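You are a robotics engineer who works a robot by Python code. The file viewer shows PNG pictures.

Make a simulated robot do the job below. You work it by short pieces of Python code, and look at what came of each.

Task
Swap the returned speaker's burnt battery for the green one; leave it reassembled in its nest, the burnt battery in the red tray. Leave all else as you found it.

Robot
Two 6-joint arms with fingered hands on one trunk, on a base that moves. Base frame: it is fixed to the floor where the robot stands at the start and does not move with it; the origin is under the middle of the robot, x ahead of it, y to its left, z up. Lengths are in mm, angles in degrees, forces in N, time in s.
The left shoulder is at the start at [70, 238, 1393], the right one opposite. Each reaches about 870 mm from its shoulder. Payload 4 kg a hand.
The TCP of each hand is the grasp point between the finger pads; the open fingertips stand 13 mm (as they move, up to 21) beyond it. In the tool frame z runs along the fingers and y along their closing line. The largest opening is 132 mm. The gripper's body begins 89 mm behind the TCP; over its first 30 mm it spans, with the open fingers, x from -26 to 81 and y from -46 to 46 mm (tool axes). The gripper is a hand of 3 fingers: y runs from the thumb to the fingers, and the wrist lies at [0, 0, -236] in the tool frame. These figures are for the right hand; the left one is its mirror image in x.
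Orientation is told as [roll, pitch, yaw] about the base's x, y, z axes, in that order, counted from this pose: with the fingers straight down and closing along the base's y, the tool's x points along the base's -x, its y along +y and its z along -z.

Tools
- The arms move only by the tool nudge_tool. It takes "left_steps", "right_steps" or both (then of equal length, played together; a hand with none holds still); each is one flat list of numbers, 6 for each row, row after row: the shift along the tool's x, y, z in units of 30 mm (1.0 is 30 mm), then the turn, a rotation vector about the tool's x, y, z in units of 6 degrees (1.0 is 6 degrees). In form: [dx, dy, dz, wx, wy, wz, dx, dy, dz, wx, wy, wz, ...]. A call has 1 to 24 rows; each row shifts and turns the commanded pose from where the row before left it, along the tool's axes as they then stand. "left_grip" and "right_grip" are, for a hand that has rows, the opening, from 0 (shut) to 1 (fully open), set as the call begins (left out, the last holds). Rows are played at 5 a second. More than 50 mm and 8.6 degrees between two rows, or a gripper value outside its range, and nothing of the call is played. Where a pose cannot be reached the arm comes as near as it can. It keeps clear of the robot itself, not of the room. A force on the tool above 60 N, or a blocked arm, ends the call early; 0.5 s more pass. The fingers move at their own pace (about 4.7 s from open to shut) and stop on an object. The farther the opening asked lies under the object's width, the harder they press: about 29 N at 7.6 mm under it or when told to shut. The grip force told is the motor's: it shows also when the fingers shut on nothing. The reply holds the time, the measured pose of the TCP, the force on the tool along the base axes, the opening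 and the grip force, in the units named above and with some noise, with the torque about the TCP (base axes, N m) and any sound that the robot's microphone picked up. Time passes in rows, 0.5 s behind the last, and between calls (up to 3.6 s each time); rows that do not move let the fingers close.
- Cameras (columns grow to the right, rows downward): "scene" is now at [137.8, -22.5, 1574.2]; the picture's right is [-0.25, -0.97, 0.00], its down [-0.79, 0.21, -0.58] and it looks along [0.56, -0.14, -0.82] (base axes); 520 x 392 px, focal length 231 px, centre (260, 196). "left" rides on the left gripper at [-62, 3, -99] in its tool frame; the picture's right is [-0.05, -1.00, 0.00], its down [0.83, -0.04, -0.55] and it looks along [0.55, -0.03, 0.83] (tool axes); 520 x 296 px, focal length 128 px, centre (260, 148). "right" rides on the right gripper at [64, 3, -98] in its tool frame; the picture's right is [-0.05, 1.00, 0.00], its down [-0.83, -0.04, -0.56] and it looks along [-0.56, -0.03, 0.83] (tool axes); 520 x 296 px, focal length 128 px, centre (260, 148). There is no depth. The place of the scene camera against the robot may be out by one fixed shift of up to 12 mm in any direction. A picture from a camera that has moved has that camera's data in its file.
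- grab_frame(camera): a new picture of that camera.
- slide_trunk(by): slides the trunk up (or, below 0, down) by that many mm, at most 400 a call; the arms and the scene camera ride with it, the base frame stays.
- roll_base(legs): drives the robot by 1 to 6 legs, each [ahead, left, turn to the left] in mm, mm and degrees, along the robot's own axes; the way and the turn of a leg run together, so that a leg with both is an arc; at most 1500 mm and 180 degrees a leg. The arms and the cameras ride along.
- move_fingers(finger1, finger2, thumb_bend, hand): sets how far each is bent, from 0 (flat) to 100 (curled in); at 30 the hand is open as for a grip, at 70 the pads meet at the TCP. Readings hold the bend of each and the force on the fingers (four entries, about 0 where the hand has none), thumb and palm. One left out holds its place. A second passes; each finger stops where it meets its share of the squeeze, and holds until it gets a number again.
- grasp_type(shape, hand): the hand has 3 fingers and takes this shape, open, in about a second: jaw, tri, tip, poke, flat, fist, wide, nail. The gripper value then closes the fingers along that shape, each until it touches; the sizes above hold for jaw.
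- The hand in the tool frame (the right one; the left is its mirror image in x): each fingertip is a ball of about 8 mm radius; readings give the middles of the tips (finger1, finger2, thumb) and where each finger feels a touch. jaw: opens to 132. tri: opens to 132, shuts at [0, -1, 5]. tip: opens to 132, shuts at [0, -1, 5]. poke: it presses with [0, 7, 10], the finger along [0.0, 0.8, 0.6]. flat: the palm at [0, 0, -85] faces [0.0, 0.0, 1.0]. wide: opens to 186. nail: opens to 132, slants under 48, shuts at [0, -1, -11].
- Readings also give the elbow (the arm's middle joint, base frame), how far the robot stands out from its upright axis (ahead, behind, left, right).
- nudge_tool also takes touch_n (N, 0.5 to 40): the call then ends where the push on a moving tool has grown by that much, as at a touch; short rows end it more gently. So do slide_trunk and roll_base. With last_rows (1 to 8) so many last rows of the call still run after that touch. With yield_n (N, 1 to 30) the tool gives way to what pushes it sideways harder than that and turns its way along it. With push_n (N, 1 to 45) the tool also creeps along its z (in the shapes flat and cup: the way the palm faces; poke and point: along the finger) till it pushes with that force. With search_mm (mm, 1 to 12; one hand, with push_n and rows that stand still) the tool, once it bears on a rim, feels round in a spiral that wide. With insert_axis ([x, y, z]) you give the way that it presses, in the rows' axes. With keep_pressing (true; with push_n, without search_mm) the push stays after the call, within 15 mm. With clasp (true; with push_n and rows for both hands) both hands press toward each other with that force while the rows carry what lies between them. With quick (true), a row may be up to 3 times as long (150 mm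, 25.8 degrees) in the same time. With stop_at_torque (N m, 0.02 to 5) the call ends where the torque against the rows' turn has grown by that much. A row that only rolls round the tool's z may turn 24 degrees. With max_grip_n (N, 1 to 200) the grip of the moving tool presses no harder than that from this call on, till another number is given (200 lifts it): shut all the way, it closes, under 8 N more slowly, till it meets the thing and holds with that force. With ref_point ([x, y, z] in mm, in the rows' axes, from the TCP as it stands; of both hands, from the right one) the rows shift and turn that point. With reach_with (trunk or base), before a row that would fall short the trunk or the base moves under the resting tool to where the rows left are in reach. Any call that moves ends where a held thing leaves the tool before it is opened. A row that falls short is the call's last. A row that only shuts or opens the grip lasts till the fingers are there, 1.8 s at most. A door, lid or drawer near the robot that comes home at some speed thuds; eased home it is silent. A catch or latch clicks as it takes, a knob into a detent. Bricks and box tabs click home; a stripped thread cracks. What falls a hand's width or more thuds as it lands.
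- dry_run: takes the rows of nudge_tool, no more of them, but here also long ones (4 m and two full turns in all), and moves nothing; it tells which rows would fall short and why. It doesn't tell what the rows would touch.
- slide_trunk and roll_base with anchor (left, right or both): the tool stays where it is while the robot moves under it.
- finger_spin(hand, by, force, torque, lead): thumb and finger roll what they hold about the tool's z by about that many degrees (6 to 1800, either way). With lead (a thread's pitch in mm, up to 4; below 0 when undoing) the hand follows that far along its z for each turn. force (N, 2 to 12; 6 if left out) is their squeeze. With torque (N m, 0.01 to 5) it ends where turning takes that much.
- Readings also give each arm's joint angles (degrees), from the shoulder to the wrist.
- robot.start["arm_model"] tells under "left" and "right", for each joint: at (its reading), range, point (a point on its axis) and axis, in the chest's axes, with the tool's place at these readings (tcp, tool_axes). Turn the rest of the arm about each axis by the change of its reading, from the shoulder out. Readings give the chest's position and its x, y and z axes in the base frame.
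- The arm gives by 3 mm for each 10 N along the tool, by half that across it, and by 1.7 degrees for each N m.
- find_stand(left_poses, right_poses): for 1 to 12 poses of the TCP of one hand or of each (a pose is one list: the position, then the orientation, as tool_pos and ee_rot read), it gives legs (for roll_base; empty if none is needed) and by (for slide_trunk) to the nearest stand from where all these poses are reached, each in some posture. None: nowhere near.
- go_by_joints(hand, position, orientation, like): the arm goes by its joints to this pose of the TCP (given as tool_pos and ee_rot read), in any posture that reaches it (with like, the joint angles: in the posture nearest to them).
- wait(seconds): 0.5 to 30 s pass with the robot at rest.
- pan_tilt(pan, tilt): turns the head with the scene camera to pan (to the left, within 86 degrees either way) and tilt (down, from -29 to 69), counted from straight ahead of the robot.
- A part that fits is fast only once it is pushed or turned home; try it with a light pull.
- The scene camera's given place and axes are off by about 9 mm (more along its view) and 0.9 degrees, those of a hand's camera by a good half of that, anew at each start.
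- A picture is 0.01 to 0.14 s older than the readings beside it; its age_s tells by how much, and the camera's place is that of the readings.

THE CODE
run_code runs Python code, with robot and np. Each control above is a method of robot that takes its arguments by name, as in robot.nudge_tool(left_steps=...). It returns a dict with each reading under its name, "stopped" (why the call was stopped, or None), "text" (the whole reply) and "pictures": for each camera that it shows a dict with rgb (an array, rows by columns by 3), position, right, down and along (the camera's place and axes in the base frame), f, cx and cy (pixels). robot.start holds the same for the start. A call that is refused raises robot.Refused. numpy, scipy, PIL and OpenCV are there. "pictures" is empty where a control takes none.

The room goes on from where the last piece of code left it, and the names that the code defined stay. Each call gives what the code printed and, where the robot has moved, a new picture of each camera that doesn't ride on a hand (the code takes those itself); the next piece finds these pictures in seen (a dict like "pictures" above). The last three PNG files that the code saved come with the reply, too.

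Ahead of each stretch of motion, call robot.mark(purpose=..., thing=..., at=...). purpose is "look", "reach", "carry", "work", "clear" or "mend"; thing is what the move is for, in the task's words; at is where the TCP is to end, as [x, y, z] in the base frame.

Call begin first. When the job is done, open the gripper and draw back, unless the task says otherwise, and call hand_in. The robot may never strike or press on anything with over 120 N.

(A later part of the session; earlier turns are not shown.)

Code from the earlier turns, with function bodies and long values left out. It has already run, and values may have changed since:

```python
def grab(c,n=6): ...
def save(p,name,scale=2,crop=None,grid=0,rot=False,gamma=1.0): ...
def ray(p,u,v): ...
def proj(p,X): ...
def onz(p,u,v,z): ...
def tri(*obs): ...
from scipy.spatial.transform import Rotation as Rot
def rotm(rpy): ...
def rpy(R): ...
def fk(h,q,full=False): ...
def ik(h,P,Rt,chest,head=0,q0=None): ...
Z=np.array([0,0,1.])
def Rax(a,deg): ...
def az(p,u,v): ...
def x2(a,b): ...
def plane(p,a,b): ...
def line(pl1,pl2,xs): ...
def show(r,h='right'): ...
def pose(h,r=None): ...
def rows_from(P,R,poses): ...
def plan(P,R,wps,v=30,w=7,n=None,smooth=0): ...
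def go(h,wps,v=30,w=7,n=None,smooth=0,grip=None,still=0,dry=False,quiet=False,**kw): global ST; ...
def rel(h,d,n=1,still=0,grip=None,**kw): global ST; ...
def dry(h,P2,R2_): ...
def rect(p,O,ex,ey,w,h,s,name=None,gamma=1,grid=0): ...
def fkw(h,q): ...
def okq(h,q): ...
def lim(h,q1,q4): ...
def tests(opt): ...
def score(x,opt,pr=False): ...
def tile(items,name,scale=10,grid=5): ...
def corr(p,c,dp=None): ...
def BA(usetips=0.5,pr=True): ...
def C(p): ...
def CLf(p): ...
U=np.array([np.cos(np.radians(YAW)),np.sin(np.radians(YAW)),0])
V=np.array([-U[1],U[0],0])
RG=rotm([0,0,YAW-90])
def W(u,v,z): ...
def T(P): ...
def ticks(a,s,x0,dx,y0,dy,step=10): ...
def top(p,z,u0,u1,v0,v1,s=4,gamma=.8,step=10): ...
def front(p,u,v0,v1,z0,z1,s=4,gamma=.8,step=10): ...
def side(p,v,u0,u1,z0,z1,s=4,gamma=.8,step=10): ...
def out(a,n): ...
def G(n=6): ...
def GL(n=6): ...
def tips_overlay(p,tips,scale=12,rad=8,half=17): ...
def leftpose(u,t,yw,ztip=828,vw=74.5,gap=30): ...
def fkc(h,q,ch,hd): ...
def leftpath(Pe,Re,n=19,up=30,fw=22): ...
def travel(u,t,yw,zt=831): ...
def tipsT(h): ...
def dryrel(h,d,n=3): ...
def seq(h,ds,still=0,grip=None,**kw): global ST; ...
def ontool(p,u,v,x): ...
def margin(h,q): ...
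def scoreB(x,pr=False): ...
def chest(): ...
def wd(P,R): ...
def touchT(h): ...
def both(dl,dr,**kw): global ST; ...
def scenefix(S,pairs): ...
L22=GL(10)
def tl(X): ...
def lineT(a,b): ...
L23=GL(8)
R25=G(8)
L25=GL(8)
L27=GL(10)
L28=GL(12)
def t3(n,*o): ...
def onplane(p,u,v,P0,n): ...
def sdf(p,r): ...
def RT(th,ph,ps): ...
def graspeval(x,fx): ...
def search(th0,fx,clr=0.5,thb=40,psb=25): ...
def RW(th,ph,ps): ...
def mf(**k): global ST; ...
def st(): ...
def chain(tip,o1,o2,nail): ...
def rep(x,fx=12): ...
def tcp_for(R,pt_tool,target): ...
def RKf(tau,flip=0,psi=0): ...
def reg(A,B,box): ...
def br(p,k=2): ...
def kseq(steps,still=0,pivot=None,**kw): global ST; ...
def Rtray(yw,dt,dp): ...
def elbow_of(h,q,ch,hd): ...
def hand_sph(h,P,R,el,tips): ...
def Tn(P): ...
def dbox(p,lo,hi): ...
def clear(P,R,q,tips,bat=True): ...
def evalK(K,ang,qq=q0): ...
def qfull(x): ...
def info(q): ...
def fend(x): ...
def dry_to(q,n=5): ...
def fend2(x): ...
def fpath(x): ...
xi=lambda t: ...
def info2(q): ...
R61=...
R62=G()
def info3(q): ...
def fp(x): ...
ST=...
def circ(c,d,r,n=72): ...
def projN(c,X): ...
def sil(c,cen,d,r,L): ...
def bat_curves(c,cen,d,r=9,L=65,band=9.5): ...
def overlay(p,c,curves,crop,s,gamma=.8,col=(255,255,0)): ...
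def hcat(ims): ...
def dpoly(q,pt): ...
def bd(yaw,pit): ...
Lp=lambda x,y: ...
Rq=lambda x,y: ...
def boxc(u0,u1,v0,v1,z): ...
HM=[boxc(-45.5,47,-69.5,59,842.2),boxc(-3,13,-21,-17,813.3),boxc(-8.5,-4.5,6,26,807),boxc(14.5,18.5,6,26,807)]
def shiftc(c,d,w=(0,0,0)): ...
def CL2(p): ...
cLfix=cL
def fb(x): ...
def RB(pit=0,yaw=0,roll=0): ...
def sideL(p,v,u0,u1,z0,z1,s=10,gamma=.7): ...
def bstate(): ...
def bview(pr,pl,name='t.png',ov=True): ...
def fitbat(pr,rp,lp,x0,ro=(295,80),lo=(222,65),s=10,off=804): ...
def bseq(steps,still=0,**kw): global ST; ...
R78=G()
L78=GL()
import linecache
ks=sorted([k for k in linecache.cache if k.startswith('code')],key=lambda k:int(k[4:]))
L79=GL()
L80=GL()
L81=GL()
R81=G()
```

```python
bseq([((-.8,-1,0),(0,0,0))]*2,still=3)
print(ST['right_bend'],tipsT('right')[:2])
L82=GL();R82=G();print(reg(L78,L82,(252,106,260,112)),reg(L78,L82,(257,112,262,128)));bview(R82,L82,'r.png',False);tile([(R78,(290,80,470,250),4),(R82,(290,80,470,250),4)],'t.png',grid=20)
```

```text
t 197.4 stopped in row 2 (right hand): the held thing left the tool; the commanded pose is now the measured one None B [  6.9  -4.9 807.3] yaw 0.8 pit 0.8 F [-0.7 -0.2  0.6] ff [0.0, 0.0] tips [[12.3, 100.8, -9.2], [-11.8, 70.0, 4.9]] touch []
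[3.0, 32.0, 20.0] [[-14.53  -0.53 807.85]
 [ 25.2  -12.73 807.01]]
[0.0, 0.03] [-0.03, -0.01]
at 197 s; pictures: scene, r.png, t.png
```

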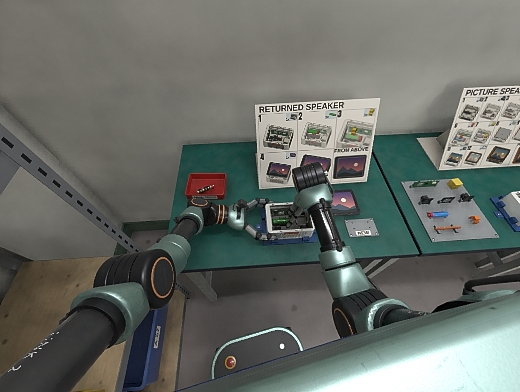

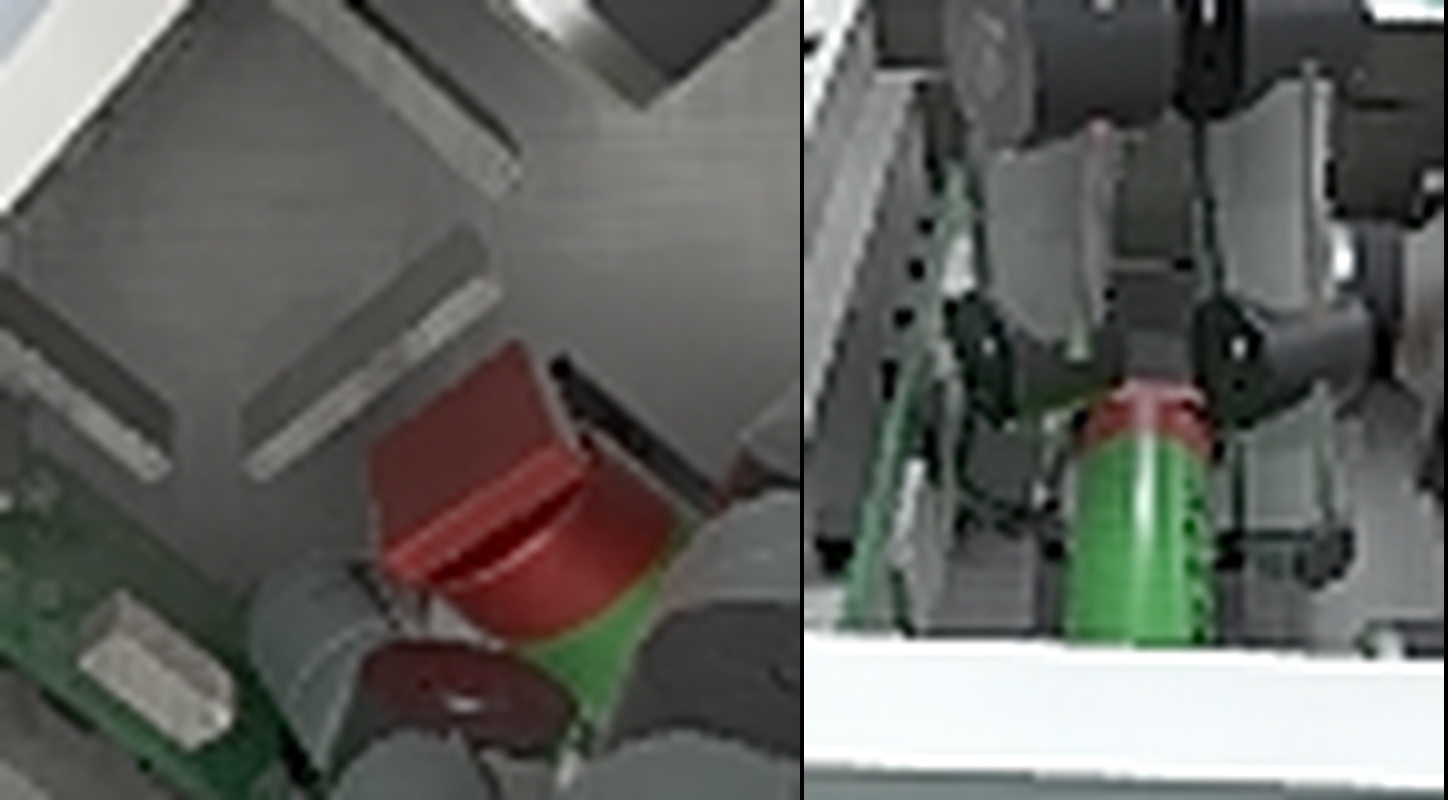

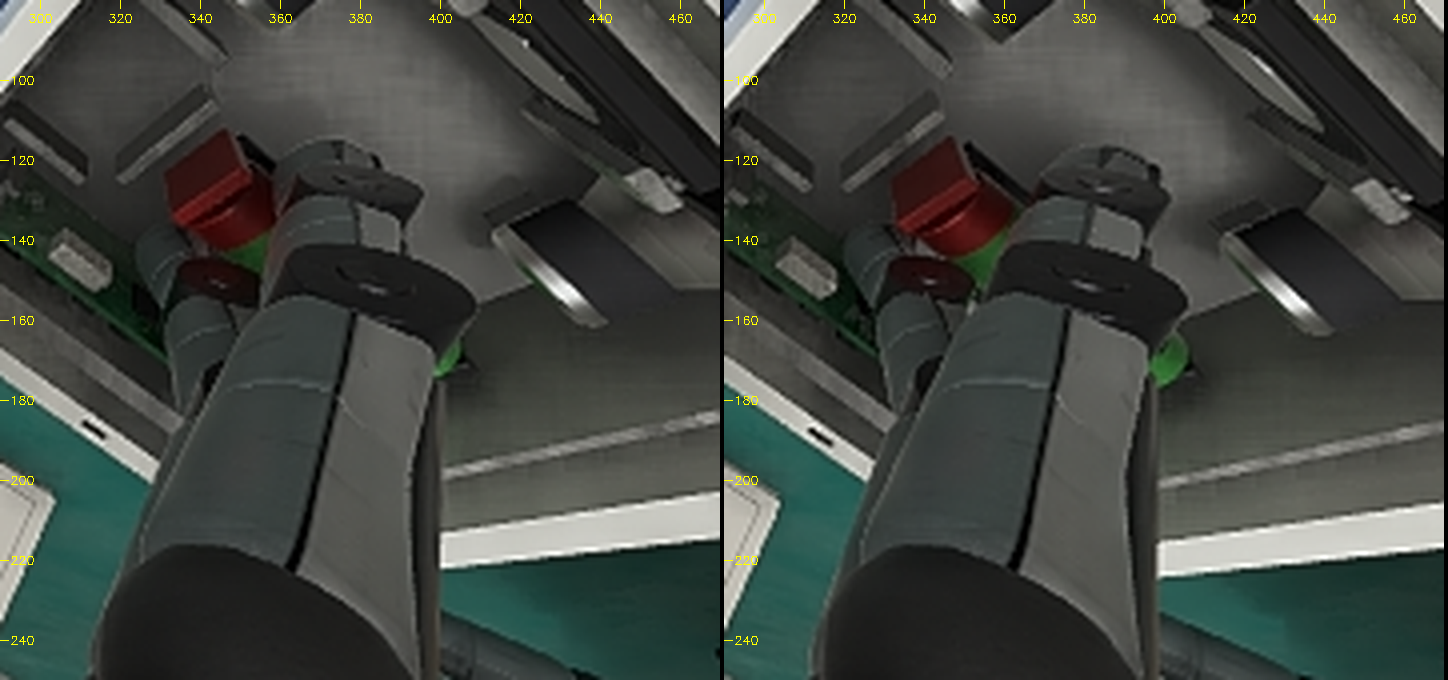

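```python
ims=[top(C(globals()[n]),805,-65,-5,-180,-120,s=6) for n in ('R61','R62','R63','R30')]
out(hcat(ims),'t.png')
for n in ('R23','R24','R25','R26','R27','R28','R29','R30'): print(n,T(globals()[n]['tool'][0]))
ims=[]
for n in ('R23','R24','R25','R26','R27','R28','R29','R30'):
    ims.append(overlay(globals()[n],None,[],(225,100,295,165),5))
out(np.vstack([hcat(ims[:4]),hcat(ims[4:])]),'r.png')
tile([(R62,(250,35,295,85),12),(R61,(230,100,260,130),16),(L22,(235,85,280,135),10)],'l.png')
```

```text
R23 [  5.36  16.32 843.3 ]
R24 [  5.74  15.66 834.9 ]
R25 [  4.75  17.26 834.2 ]
R26 [  4.26  15.39 840.2 ]
R27 [  0.62 -24.49 886.5 ]
R28 [ -36.25 -149.56  806.9 ]
R29 [ -35.52 -148.87  834.3 ]
R30 [ -35.7  -149.09  834.2 ]
at 197 s; pictures: t.png, r.png, l.png
```

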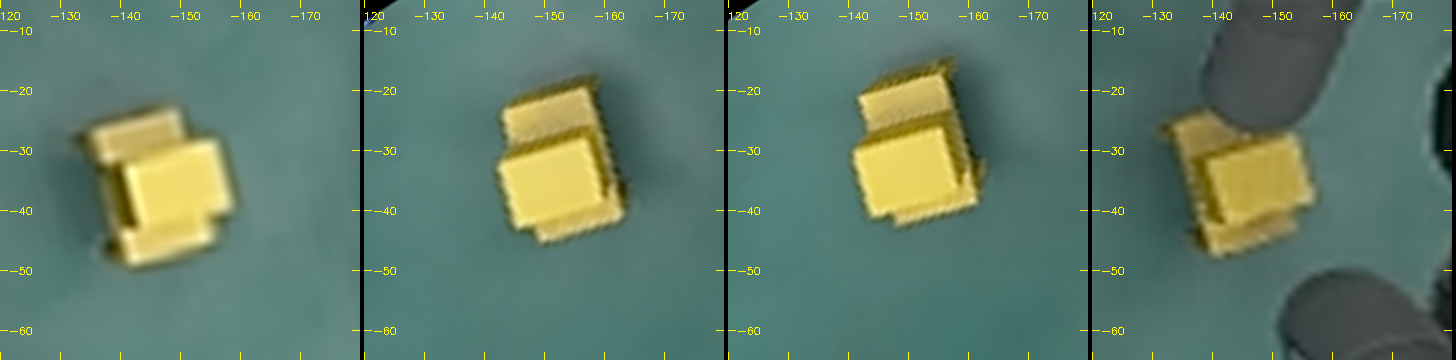

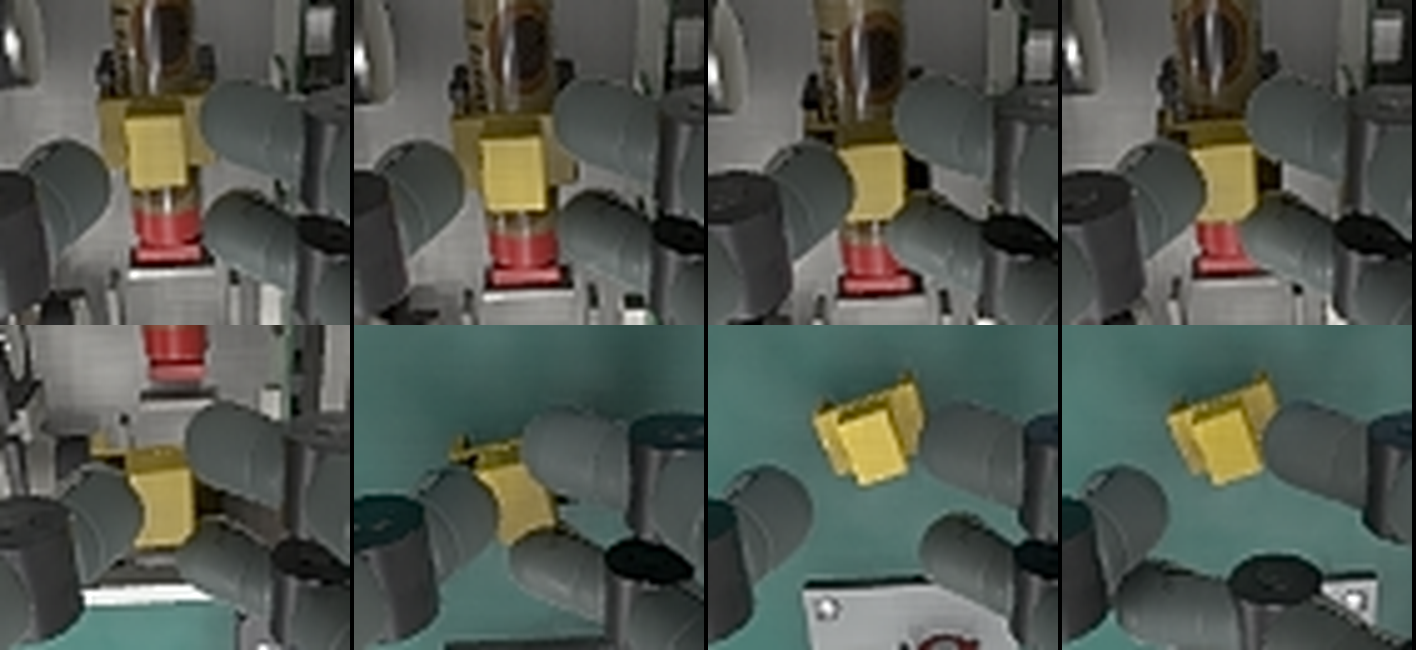

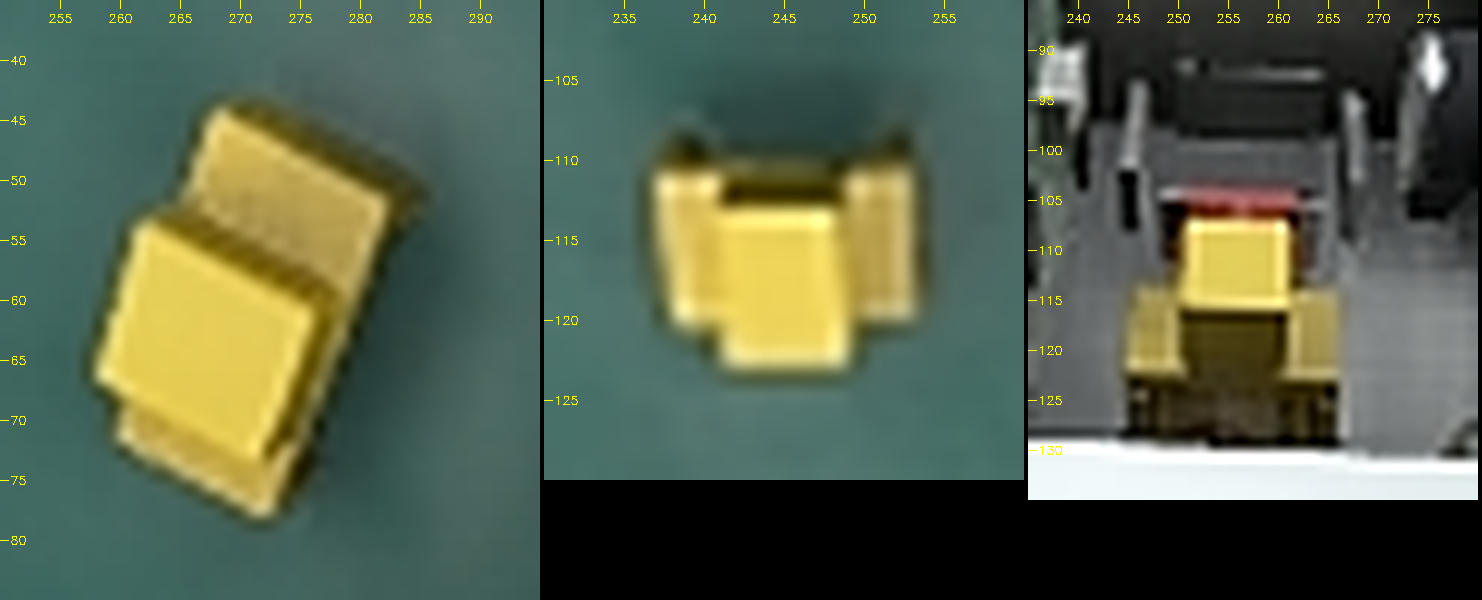

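```python
out(hcat([side(CL2(L23),16,-70,75,800,900,s=5,gamma=.7,step=10),side(CL2(L25),16,-70,75,800,900,s=5,gamma=.7,step=10)]),'t.png')
out(hcat([side(CL2(L27),-24,-30,30,850,910,s=12,gamma=.7,step=5),side(CL2(L22),24,-15,25,800,845,s=16,gamma=.5,step=5)]),'r.png')
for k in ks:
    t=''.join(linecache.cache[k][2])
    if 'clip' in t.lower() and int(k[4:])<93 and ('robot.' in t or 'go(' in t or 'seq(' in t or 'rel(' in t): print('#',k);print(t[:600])
```

```text
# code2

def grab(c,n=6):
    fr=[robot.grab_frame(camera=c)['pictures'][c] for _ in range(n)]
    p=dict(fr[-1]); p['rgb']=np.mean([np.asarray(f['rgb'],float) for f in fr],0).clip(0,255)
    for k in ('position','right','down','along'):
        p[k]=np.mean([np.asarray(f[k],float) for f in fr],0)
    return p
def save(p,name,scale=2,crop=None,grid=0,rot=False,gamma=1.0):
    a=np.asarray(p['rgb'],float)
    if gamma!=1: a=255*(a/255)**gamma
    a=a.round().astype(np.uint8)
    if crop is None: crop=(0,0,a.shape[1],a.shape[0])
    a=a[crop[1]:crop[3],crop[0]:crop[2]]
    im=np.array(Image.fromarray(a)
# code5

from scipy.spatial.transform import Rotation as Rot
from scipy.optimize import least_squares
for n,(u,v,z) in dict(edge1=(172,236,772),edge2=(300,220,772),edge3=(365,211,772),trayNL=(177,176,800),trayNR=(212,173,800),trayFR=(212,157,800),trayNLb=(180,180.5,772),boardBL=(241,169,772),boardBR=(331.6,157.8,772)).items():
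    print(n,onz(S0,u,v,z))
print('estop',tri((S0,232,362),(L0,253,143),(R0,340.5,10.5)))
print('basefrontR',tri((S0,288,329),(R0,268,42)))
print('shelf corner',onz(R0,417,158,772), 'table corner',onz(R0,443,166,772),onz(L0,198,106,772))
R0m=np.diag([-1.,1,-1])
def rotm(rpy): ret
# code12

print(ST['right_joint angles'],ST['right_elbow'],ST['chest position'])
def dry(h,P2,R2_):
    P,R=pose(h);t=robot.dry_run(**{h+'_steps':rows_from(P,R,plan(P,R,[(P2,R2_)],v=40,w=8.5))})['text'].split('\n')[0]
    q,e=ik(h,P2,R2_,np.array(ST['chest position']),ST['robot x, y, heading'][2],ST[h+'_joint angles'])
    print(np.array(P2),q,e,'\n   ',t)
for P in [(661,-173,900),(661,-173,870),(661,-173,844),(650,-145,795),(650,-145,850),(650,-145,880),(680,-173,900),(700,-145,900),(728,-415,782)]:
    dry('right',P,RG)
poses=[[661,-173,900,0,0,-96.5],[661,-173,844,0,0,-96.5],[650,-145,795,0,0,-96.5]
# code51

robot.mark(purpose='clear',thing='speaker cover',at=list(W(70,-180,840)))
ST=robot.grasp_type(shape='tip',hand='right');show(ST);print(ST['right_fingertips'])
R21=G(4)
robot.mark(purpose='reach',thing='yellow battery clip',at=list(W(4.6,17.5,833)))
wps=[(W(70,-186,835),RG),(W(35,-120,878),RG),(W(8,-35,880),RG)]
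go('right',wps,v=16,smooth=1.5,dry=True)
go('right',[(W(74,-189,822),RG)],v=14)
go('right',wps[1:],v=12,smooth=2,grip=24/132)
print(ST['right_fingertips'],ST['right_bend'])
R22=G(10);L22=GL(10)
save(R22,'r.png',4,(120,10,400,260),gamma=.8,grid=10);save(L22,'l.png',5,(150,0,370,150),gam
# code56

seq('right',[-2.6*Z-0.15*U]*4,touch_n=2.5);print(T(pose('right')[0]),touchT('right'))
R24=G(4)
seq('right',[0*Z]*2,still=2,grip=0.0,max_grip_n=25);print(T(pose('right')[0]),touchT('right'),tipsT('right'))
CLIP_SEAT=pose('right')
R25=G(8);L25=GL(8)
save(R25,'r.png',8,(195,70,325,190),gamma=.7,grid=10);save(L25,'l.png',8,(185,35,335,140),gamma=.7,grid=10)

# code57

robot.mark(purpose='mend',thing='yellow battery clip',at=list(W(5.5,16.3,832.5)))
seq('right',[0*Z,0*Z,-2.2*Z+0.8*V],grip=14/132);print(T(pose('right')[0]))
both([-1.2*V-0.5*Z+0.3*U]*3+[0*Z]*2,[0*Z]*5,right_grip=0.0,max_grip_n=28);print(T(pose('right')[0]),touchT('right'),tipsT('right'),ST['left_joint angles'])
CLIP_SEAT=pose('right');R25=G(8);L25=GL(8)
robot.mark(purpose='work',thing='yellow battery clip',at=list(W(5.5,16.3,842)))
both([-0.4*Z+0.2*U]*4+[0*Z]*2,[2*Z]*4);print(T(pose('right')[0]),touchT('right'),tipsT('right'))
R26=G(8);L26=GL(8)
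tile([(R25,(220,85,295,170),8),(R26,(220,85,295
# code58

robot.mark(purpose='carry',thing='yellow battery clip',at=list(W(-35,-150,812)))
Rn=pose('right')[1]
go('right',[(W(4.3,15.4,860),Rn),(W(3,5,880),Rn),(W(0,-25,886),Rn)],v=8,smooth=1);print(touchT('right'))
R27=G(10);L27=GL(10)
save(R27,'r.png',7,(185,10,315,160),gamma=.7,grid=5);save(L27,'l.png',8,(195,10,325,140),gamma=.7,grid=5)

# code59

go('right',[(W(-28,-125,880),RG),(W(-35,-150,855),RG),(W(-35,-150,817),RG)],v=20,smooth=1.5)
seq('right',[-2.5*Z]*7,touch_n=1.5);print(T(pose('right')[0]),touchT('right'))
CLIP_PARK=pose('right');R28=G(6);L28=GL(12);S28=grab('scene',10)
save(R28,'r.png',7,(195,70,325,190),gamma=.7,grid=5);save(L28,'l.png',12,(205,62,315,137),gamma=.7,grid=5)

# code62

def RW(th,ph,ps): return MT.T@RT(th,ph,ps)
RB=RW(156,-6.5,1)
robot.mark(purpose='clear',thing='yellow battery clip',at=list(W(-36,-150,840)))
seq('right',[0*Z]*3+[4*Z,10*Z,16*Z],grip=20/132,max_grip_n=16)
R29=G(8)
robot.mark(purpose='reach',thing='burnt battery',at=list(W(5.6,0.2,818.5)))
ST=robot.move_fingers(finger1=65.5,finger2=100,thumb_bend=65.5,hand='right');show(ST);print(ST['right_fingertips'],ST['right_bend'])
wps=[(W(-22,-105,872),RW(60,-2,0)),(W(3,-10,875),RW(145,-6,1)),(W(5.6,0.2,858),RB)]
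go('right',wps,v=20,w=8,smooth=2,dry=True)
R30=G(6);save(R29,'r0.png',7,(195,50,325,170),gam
at 197 s; pictures: t.png, r.png
```

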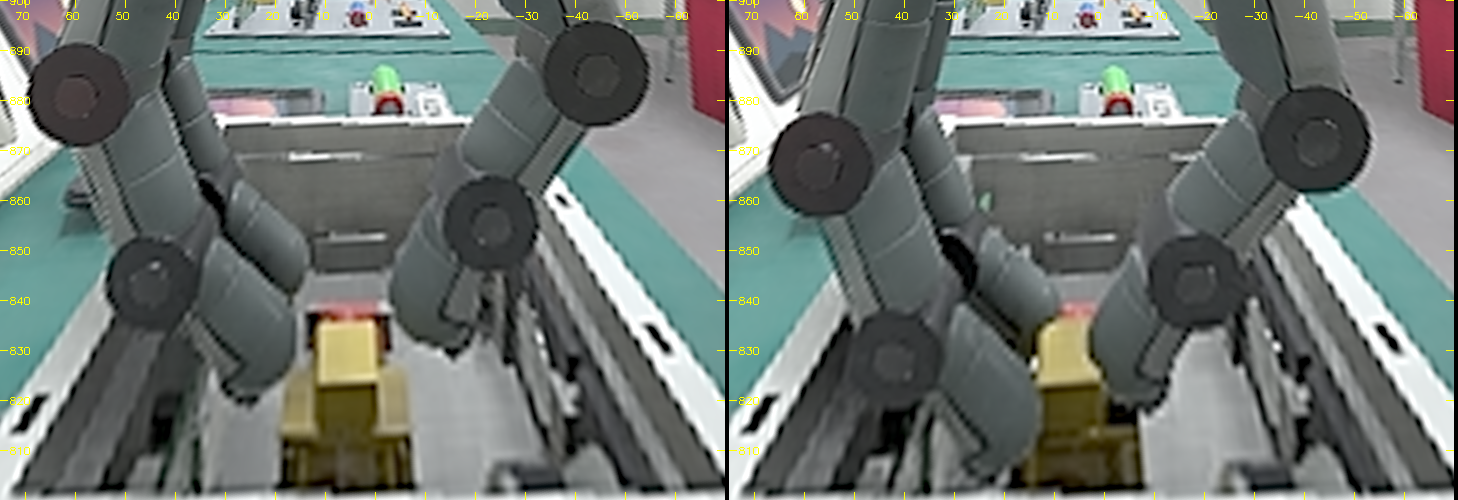

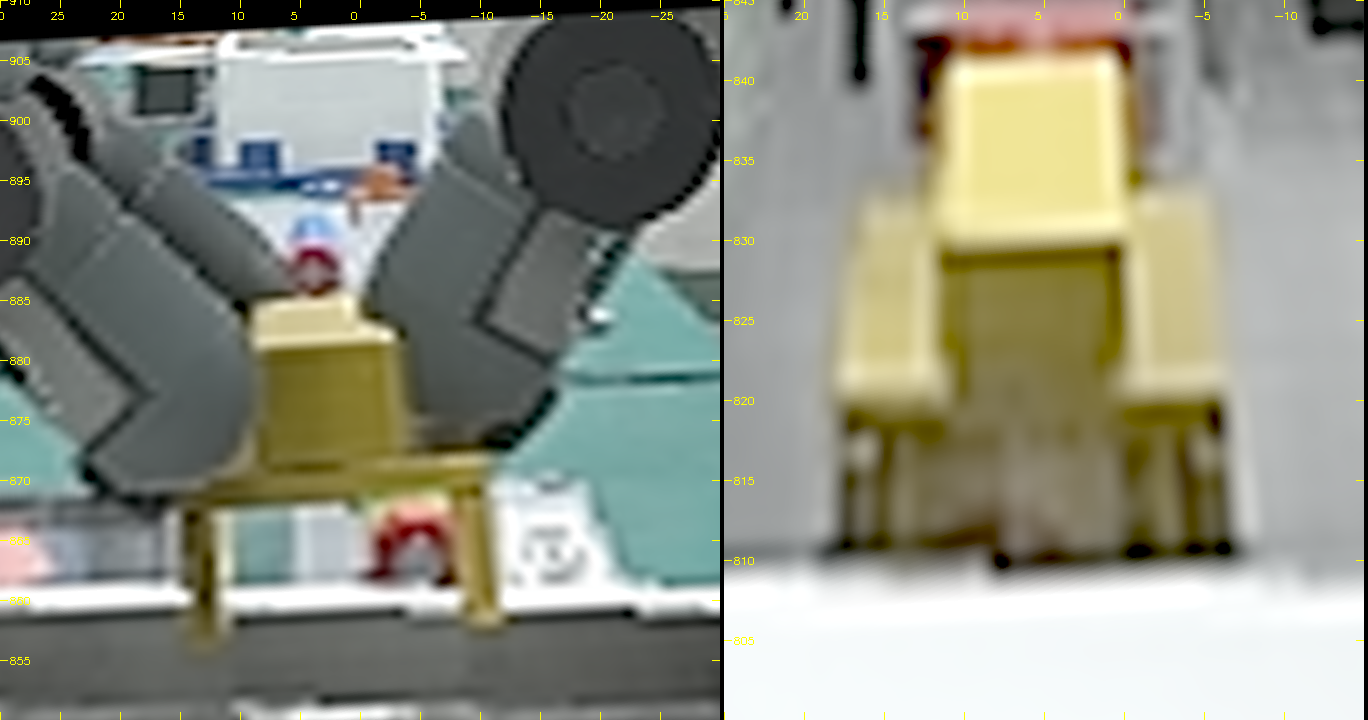

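```python
ch,hd=chest();P,R=pose('right')
RCl=Rax(Z,16)@RG
Pl=P+Z*52-U*1.5;qa,_=ik('right',Pl,R,ch,hd,ST['right_joint angles']);Pc=W(-35,-149.5,830)
ps=[];n=15;dRv=Rot.from_matrix(RCl@R.T).as_rotvec();print(np.degrees(np.linalg.norm(dRv)))
for k in range(1,n+3):
    f=min(k/n,1);g=k/(n+2);s_=np.sin(g*np.pi/2)
    p=Pl+(Pc-Pl)*s_;p[2]=np.interp(g,[0,.15,.5,.7,1],[Pl[2],Pl[2]+4,878,865,830]);r=Rot.from_rotvec(dRv*f).as_matrix()@R;ps.append((p,r))
    qa,e=ik('right',p,r,ch,hd,qa);y=max(19,100-4*k)
    tp=[[12,y,-4],[-12,min(y,72),5],[0,-min(y,75),4]]
    print(k,T(p).round(0),qa.round(0).tolist(),e,round(margin('right',qa),1),clear(p,r,qa,tp,False)[[0,1,4]].round(0))
print(robot.dry_run(right_steps=rows_from(P,R,[(Pl,R)]+ps))['text'])
```

```text
111.26950756049446
1 [ 43. -80. 886.] [9.0, -2.0, 0.0, 105.0, -17.0, -101.0, -113.0] 0.0 13.7 [57.  7. 70.]
2 [ 35. -87. 888.] [9.0, -1.0, 0.0, 106.0, -16.0, -104.0, -105.0] 0.0 11.5 [61. 12. 75.]
3 [ 28. -94. 888.] [9.0, 0.0, 0.0, 106.0, -14.0, -106.0, -98.0] 0.0 9.5 [66. 14. 77.]
4 [  20. -101.  886.] [8.0, 2.0, 0.0, 107.0, -12.0, -107.0, -90.0] 0.0 7.9 [70. 14. 77.]
5 [  13. -107.  884.] [8.0, 4.0, 0.0, 107.0, -10.0, -109.0, -82.0] 0.0 6.4 [76. 14. 77.]
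6 [   6. -113.  883.] [7.0, 6.0, 0.0, 108.0, -7.0, -110.0, -74.0] 0.0 5.0 [83. 14. 77.]
7 [  -1. -119.  881.] [7.0, 7.0, 0.0, 108.0, -4.0, -111.0, -66.0] 0.0 3.9 [90. 14. 77.]
8 [  -7. -125.  879.] [6.0, 10.0, 0.0, 108.0, -1.0, -112.0, -57.0] 0.0 3.1 [102.  14.  77.]
9 [ -13. -130.  876.] [5.0, 12.0, 0.0, 108.0, 3.0, -112.0, -49.0] 0.0 2.7 [105.  14.  76.]
10 [ -18. -134.  872.] [5.0, 14.0, 0.0, 108.0, 7.0, -112.0, -40.0] 0.0 2.8 [114.  18.  74.]
11 [ -22. -138.  868.] [4.0, 16.0, 0.0, 108.0, 10.0, -112.0, -31.0] 0.0 3.3 [123.  19.  71.]
12 [ -26. -141.  864.] [3.0, 18.0, 0.0, 108.0, 14.0, -111.0, -23.0] 0.0 4.2 [132.  24.  68.]
13 [ -29. -144.  857.] [2.0, 20.0, 0.0, 107.0, 18.0, -109.0, -15.0] 0.0 5.8 [140.  28.  62.]
14 [ -32. -147.  851.] [1.0, 21.0, 0.0, 107.0, 21.0, -107.0, -7.0] 0.0 7.7 [147.  34.  55.]
15 [ -34. -148.  844.] [0.0, 23.0, 0.0, 106.0, 24.0, -105.0, 1.0] 0.0 9.8 [153.  41.  49.]
16 [ -35. -149.  837.] [-0.0, 22.0, 0.0, 105.0, 23.0, -104.0, 1.0] 0.0 11.0 [149.  41.  42.]
17 [ -35. -150.  830.] [-0.0, 22.0, 0.0, 104.0, 23.0, -103.0, 0.0] 0.0 12.0 [145.  40.  35.]
every row is in reach
right fingertips at the last pose, as now bent (base frame): [[704.0, -290.0, 838.0], [680.0, -318.0, 824.0], [534.0, -330.0, 825.0]]
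at 197 s; pictures: scene
```

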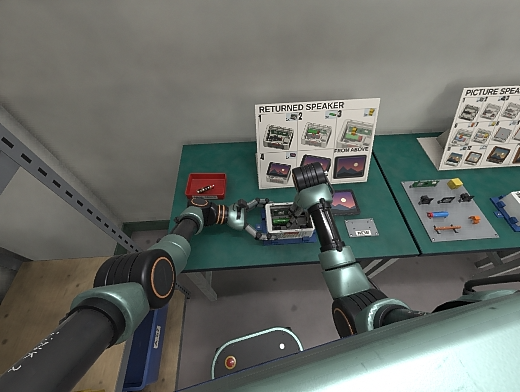

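```python
robot.mark(purpose='clear',thing='green battery',at=[float(x) for x in P+Z*56])
seq('right',[5*Z-.5*U+.3*V,9*Z-.5*U,12*Z-.5*U,15*Z,15*Z],max_grip_n=8);print(ST.get('heard'))
L83=GL();R83=G();print(reg(L78,L83,(252,106,260,112)),reg(L78,L83,(257,112,262,128)))
if not ST['stopped'] and ST.get('heard') is None:
    robot.mark(purpose='reach',thing='yellow battery clip',at=[float(x) for x in W(-35,-149.5,808)])
    ps2=[(p+Z*np.interp(i,[0,5,8,11],[6,6,4,0]),r) for i,(p,r) in enumerate(ps)]
    P,R=pose('right');ST=robot.nudge_tool(right_steps=rows_from(P,R,ps2),right_grip=22/132);show(ST,'right');print(ST['right_fingertips'],ST['right_shape'],T(pose('right')[0]))
    R84=G();L84=GL();save(R84,'r.png',7,crop=(190,50,330,170),grid=10);out(top(C(R84),805,-65,-5,-180,-120,s=12,step=5),'t.png')
    tile([(L84,(235,90,280,135),12),(L28,(235,90,280,135),12)],'l.png')
```

```text
t 198.8 stop None | pos [702.1, -251.1, 887.9] rot [-18.8, -6.1, 30.5] F [0.9, 0.1, -0.7] T [-0.04, -0.01, 0.05] gap 161.0 gf 0.2 ff [0.1, 0.0, 0.0, 0.1, 0.0, 0.0]
     left_touch : [[-12.1, 52.3, 4.6], [11.6, 52.2, 5.2], [0.0, -55.1, -0.2]]
     right joints allow a turn about the tool's z of : [290.0, -50.0]
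None
[-0.05, 0.21] [-0.01, -0.04]
t 202.7 stop None | pos [608.2, -318.6, 830.7] rot [-0.2, 0.1, -80.4] F [0.2, 0.0, 0.0] T [-0.01, 0.0, -0.03] gap 22.5 gf 0.1 ff [0.1, 0.0, 0.0, 0.0, 0.1, 0.0]
     left_touch : [[-11.7, 51.6, 5.5], [11.9, 53.7, 6.1], [-0.4, -56.8, -0.1]]
     right joints allow a turn about the tool's z of : [170.0, -170.0]
[[11.8, 19.0, 5.0], [-11.5, 19.8, 5.3], [1.0, -19.0, 3.5]] tip [ -34.65 -149.47  830.7 ]
at 203 s; pictures: scene, r.png, t.png, l.png
```

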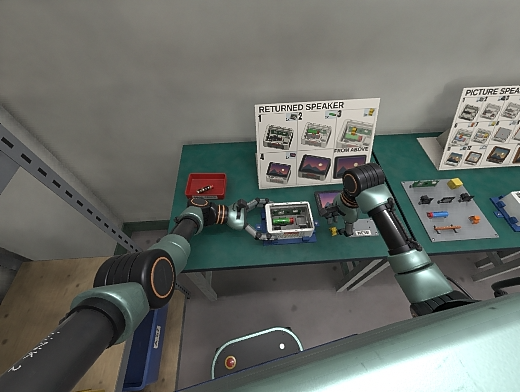

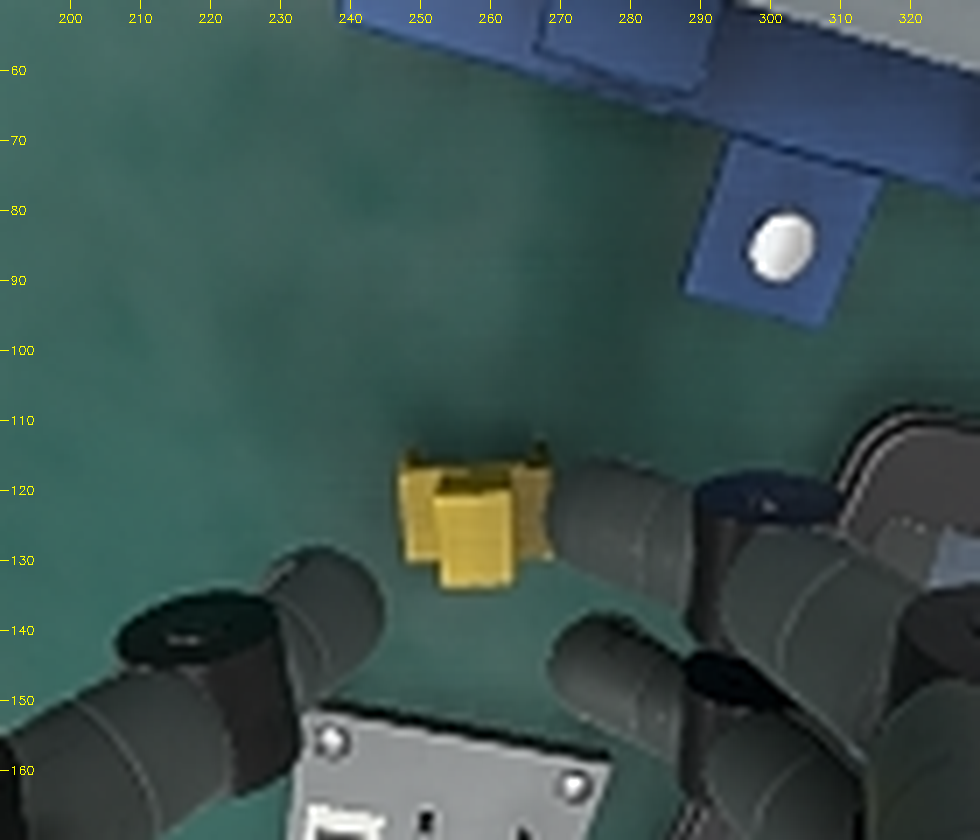

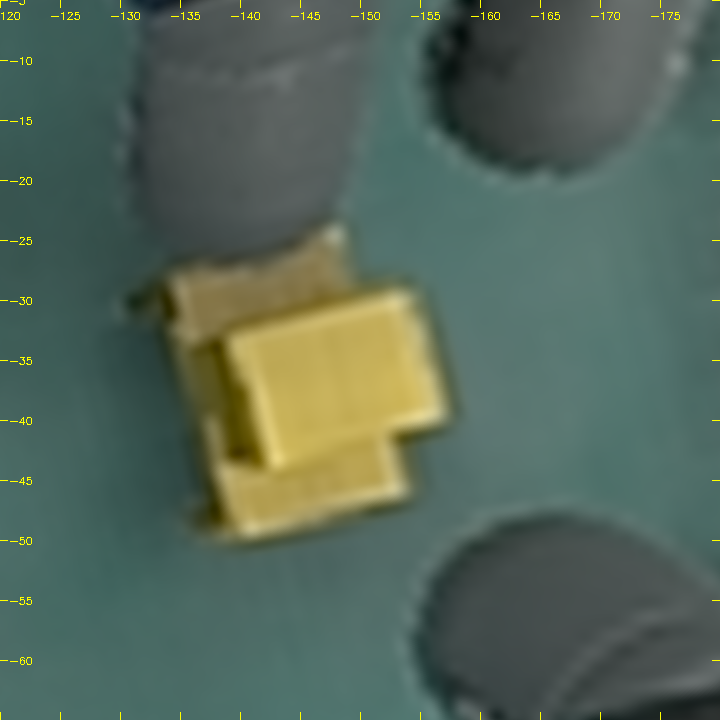

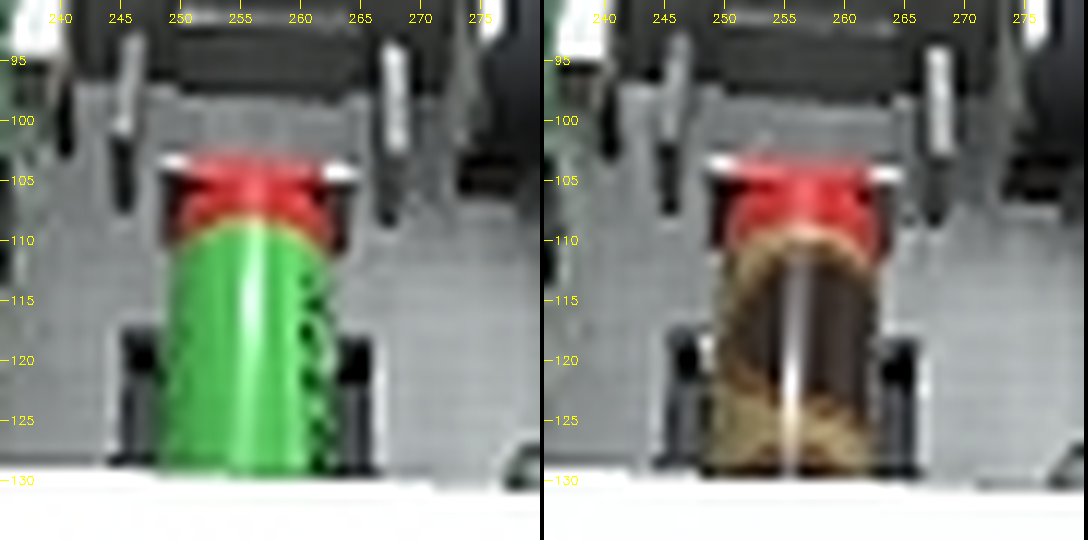

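```python
RCl=Rax(Z,15.5)@RG
go('right',[(W(-36.4,-148.7,820),RCl),(W(-36.4,-148.7,808.3),RCl)],v=5,grip=17/132,touch_n=2.5,still=1);print(T(pose('right')[0]),ST['right_fingertips'],ST['right_touch'])
R85=G()
def tooltop(p,z,s=14,h=25):
    P,R=p['tool'];return ticks(rect(C(p),P+R@np.array([h,-h,z]),R[:,1],-R[:,0],2*h,2*h,s,gamma=.8),s,-h,1,h,-1,5)
out(hcat([tooltop(R85,3.7),tooltop(R25,3.7)]),'t.png')
```

```text
t 204.0 stop None | pos [607.1, -318.3, 806.6] rot [-0.1, 0.1, -81.1] F [0.1, 0.0, 0.0] T [0.0, 0.03, 0.0] gap 18.2 gf 0.0 ff [0.0, 0.1, 0.1, 0.1, 0.1, 0.1]
     left_touch : [[-12.5, 52.5, 5.6], [11.3, 52.9, 5.5], [-0.1, -55.9, -0.1]]
     right joints allow a turn about the tool's z of : [170.0, -170.0]
Traceback (most recent call last):
  File "code152", line 2, in <module>
    go('right',[(W(-36.4,-148.7,820),RCl),(W(-36.4,-148.7,808.3),RCl)],v=5,grip=17/132,touch_n=2.5,still=1);print(T(pose('right')[0]),ST['right_fingertips'],ST['right_touch'])
                                                                                                                                                             ~~^^^^^^^^^^^^^^^
KeyError: 'right_touch'
at 204 s; pictures: scene
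```

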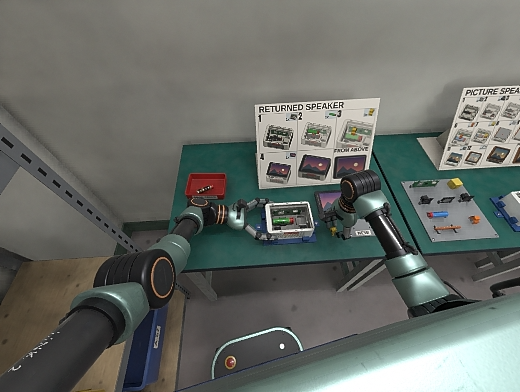

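```python
print(T(pose('right')[0]),ST['right_fingertips'])
R85=G()
def tooltop(p,z,s=14,h=25):
    P,R=p['tool'];return ticks(rect(C(p),P+R@np.array([h,-h,z]),R[:,1],-R[:,0],2*h,2*h,s,gamma=.8),s,-h,1,h,-1,5)
out(hcat([tooltop(R85,2.7),tooltop(R25,3.7)]),'t.png')
```

```text
[ -35.78 -149.3   806.6 ] [[11.6, 17.0, 5.0], [-12.3, 16.2, 3.5], [1.1, -17.6, 3.9]]
at 204 s; pictures: t.png
```

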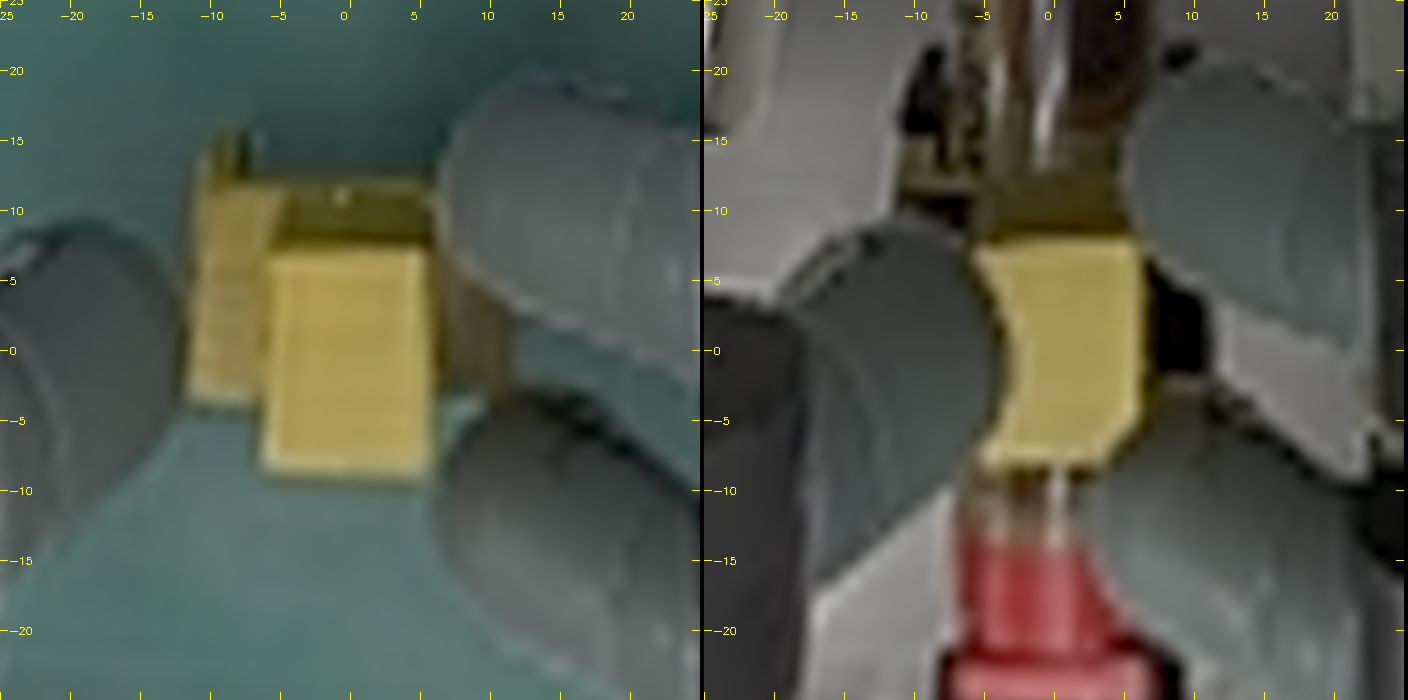

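```python
seq('right',[1.3*Z+.3*V,0*Z],still=2,grip=0.0,max_grip_n=8);print(T(pose('right')[0]),ST['right_fingertips'],ST.get('right_touch'))
R86=G();out(hcat([tooltop(R86,3.),tooltop(R25,3.7)]),'t.png')
```

```text
t 205.3 stop None | pos [608.4, -318.1, 808.1] rot [0.0, 0.0, -81.1] F [0.8, -0.1, -0.1] T [0.02, -0.02, -0.01] gap 7.5 gf 6.4 ff [1.3, 4.7, 0.0, 0.0, 5.6, 0.0]
     left_mean force : [-2.37, 1.29, 3.96]
     left_touch : [[-12.3, 52.4, 5.0], [12.1, 53.4, 6.1], [-0.9, -55.8, -0.7]]
     right_mean force : [-0.02, 0.05, 0.12]
     right_touch : [[5.2, 6.1, 4.0], [-9.0, 5.9, 4.9], [-3.0, -3.5, 5.0]]
     right joints allow a turn about the tool's z of : [170.0, -170.0]
[ -34.51 -148.95  808.1 ] [[12.7, 7.6, 3.2], [-11.9, 12.3, 4.8], [0.1, -9.8, 2.9]] [[5.2, 6.1, 4.0], [-9.0, 5.9, 4.9], [-3.0, -3.5, 5.0]]
at 205 s; pictures: scene, t.png
```

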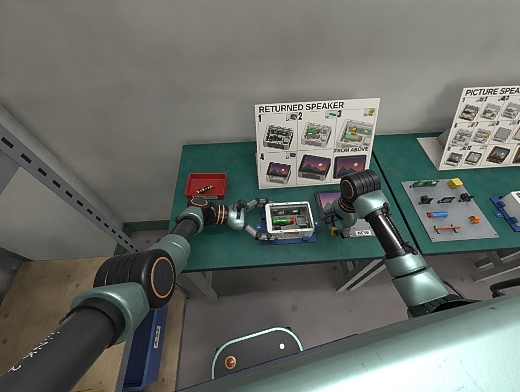

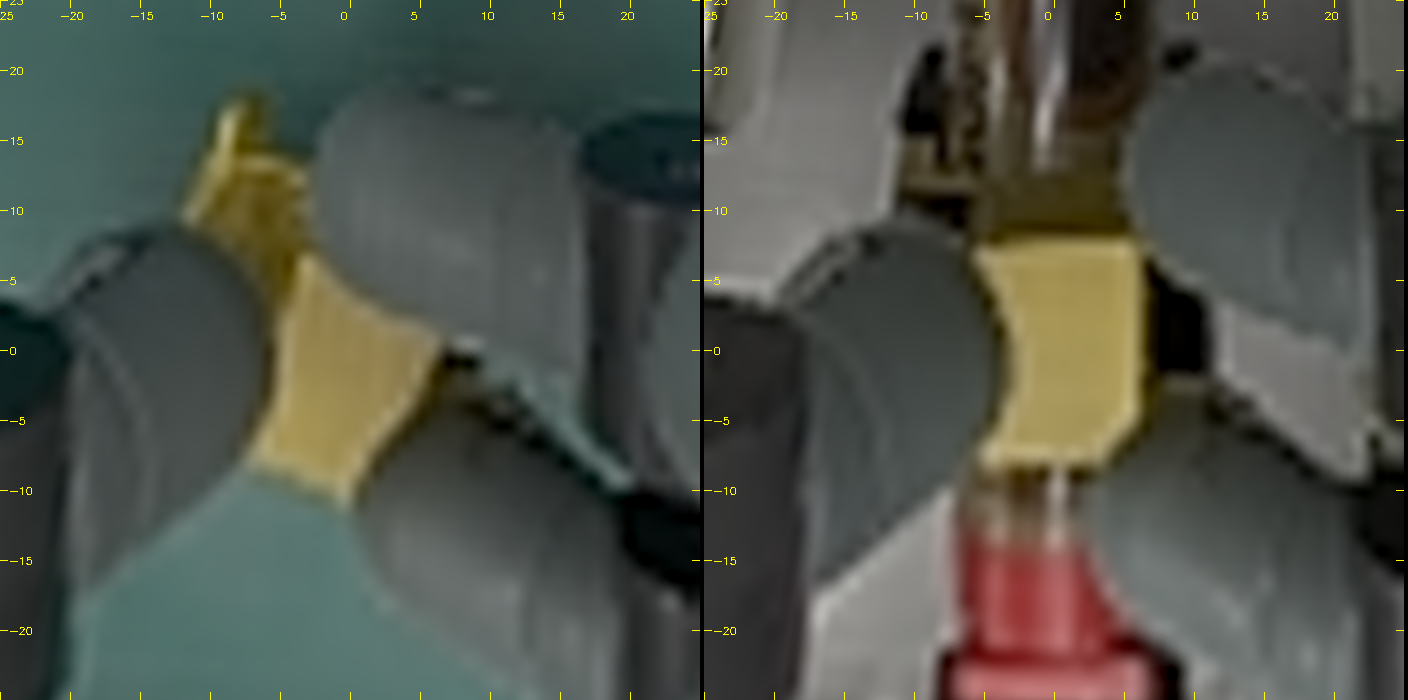

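```python
P,R=pose('right');RC2=Rax(Z,24)@RG
wps=[(P+Z*30,R),(W(-28,-125,878),Rax(Z,18)@RG),(W(0,-15,882),RC2),(W(5,15,874),RC2),(W(5,16,858),RC2)]
go('right',wps,v=18,smooth=1.2,dry=True)
robot.mark(purpose='carry',thing='yellow battery clip',at=[float(x) for x in W(5,16,834)])
go('right',wps,v=18,smooth=1.2);print(T(pose('right')[0]),ST['right_fingertips'],ST.get('right_touch'))
R87=G();L87=GL()
out(hcat([overlay(R87,C(R87),HM,(220,85,300,165),10,.7),overlay(L87,cLfix,HM,(222,55,286,135),10,.7)]),'t.png');out(hcat([tooltop(R87,3.5),side(cLfix|{'rgb':L87['rgb']},24,-20,30,820,870,s=14,gamma=.6,step=5)]),'r.png')
```

```text
14 right hand would fall short: row 14 (row 14: the arm would meet the robot's body; short by 6.0 mm and 0.0 degrees; the last pose is in reach with the trunk moved by 50.0 mm; with reach_with the robot looks for a place from which the rows are in reach)
right fingertips at the last pose, as now bent (base frame): [[669.0, -145.0, 856.0], [680.0, -167.0, 854.0], [655.0, -162.0, 856.0]]
t 208.7 stop None | pos [666.1, -160.5, 861.6] rot [0.0, 0.3, -72.8] F [0.4, -0.8, -0.6] T [0.02, -0.02, 0.0] gap 6.2 gf 5.5 ff [0.8, 3.8, 0.0, 0.1, 3.9, 0.0]
     left_touch : [[-12.4, 52.5, 5.3], [12.3, 53.5, 5.9], [0.1, -56.9, 0.3]]
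     right_touch : [[5.0, 5.7, 4.9], [-8.6, 5.7, 4.9], [-4.1, -4.8, 4.3]]
     right joints allow a turn about the tool's z of : [0.0, -150.0]
[  4.7   14.23 861.6 ] [[11.8, 9.3, 3.7], [-11.7, 10.5, 5.0], [0.3, -11.5, 3.9]] [[5.0, 5.7, 4.9], [-8.6, 5.7, 4.9], [-4.1, -4.8, 4.3]]
at 209 s; pictures: scene, t.png, r.png
```

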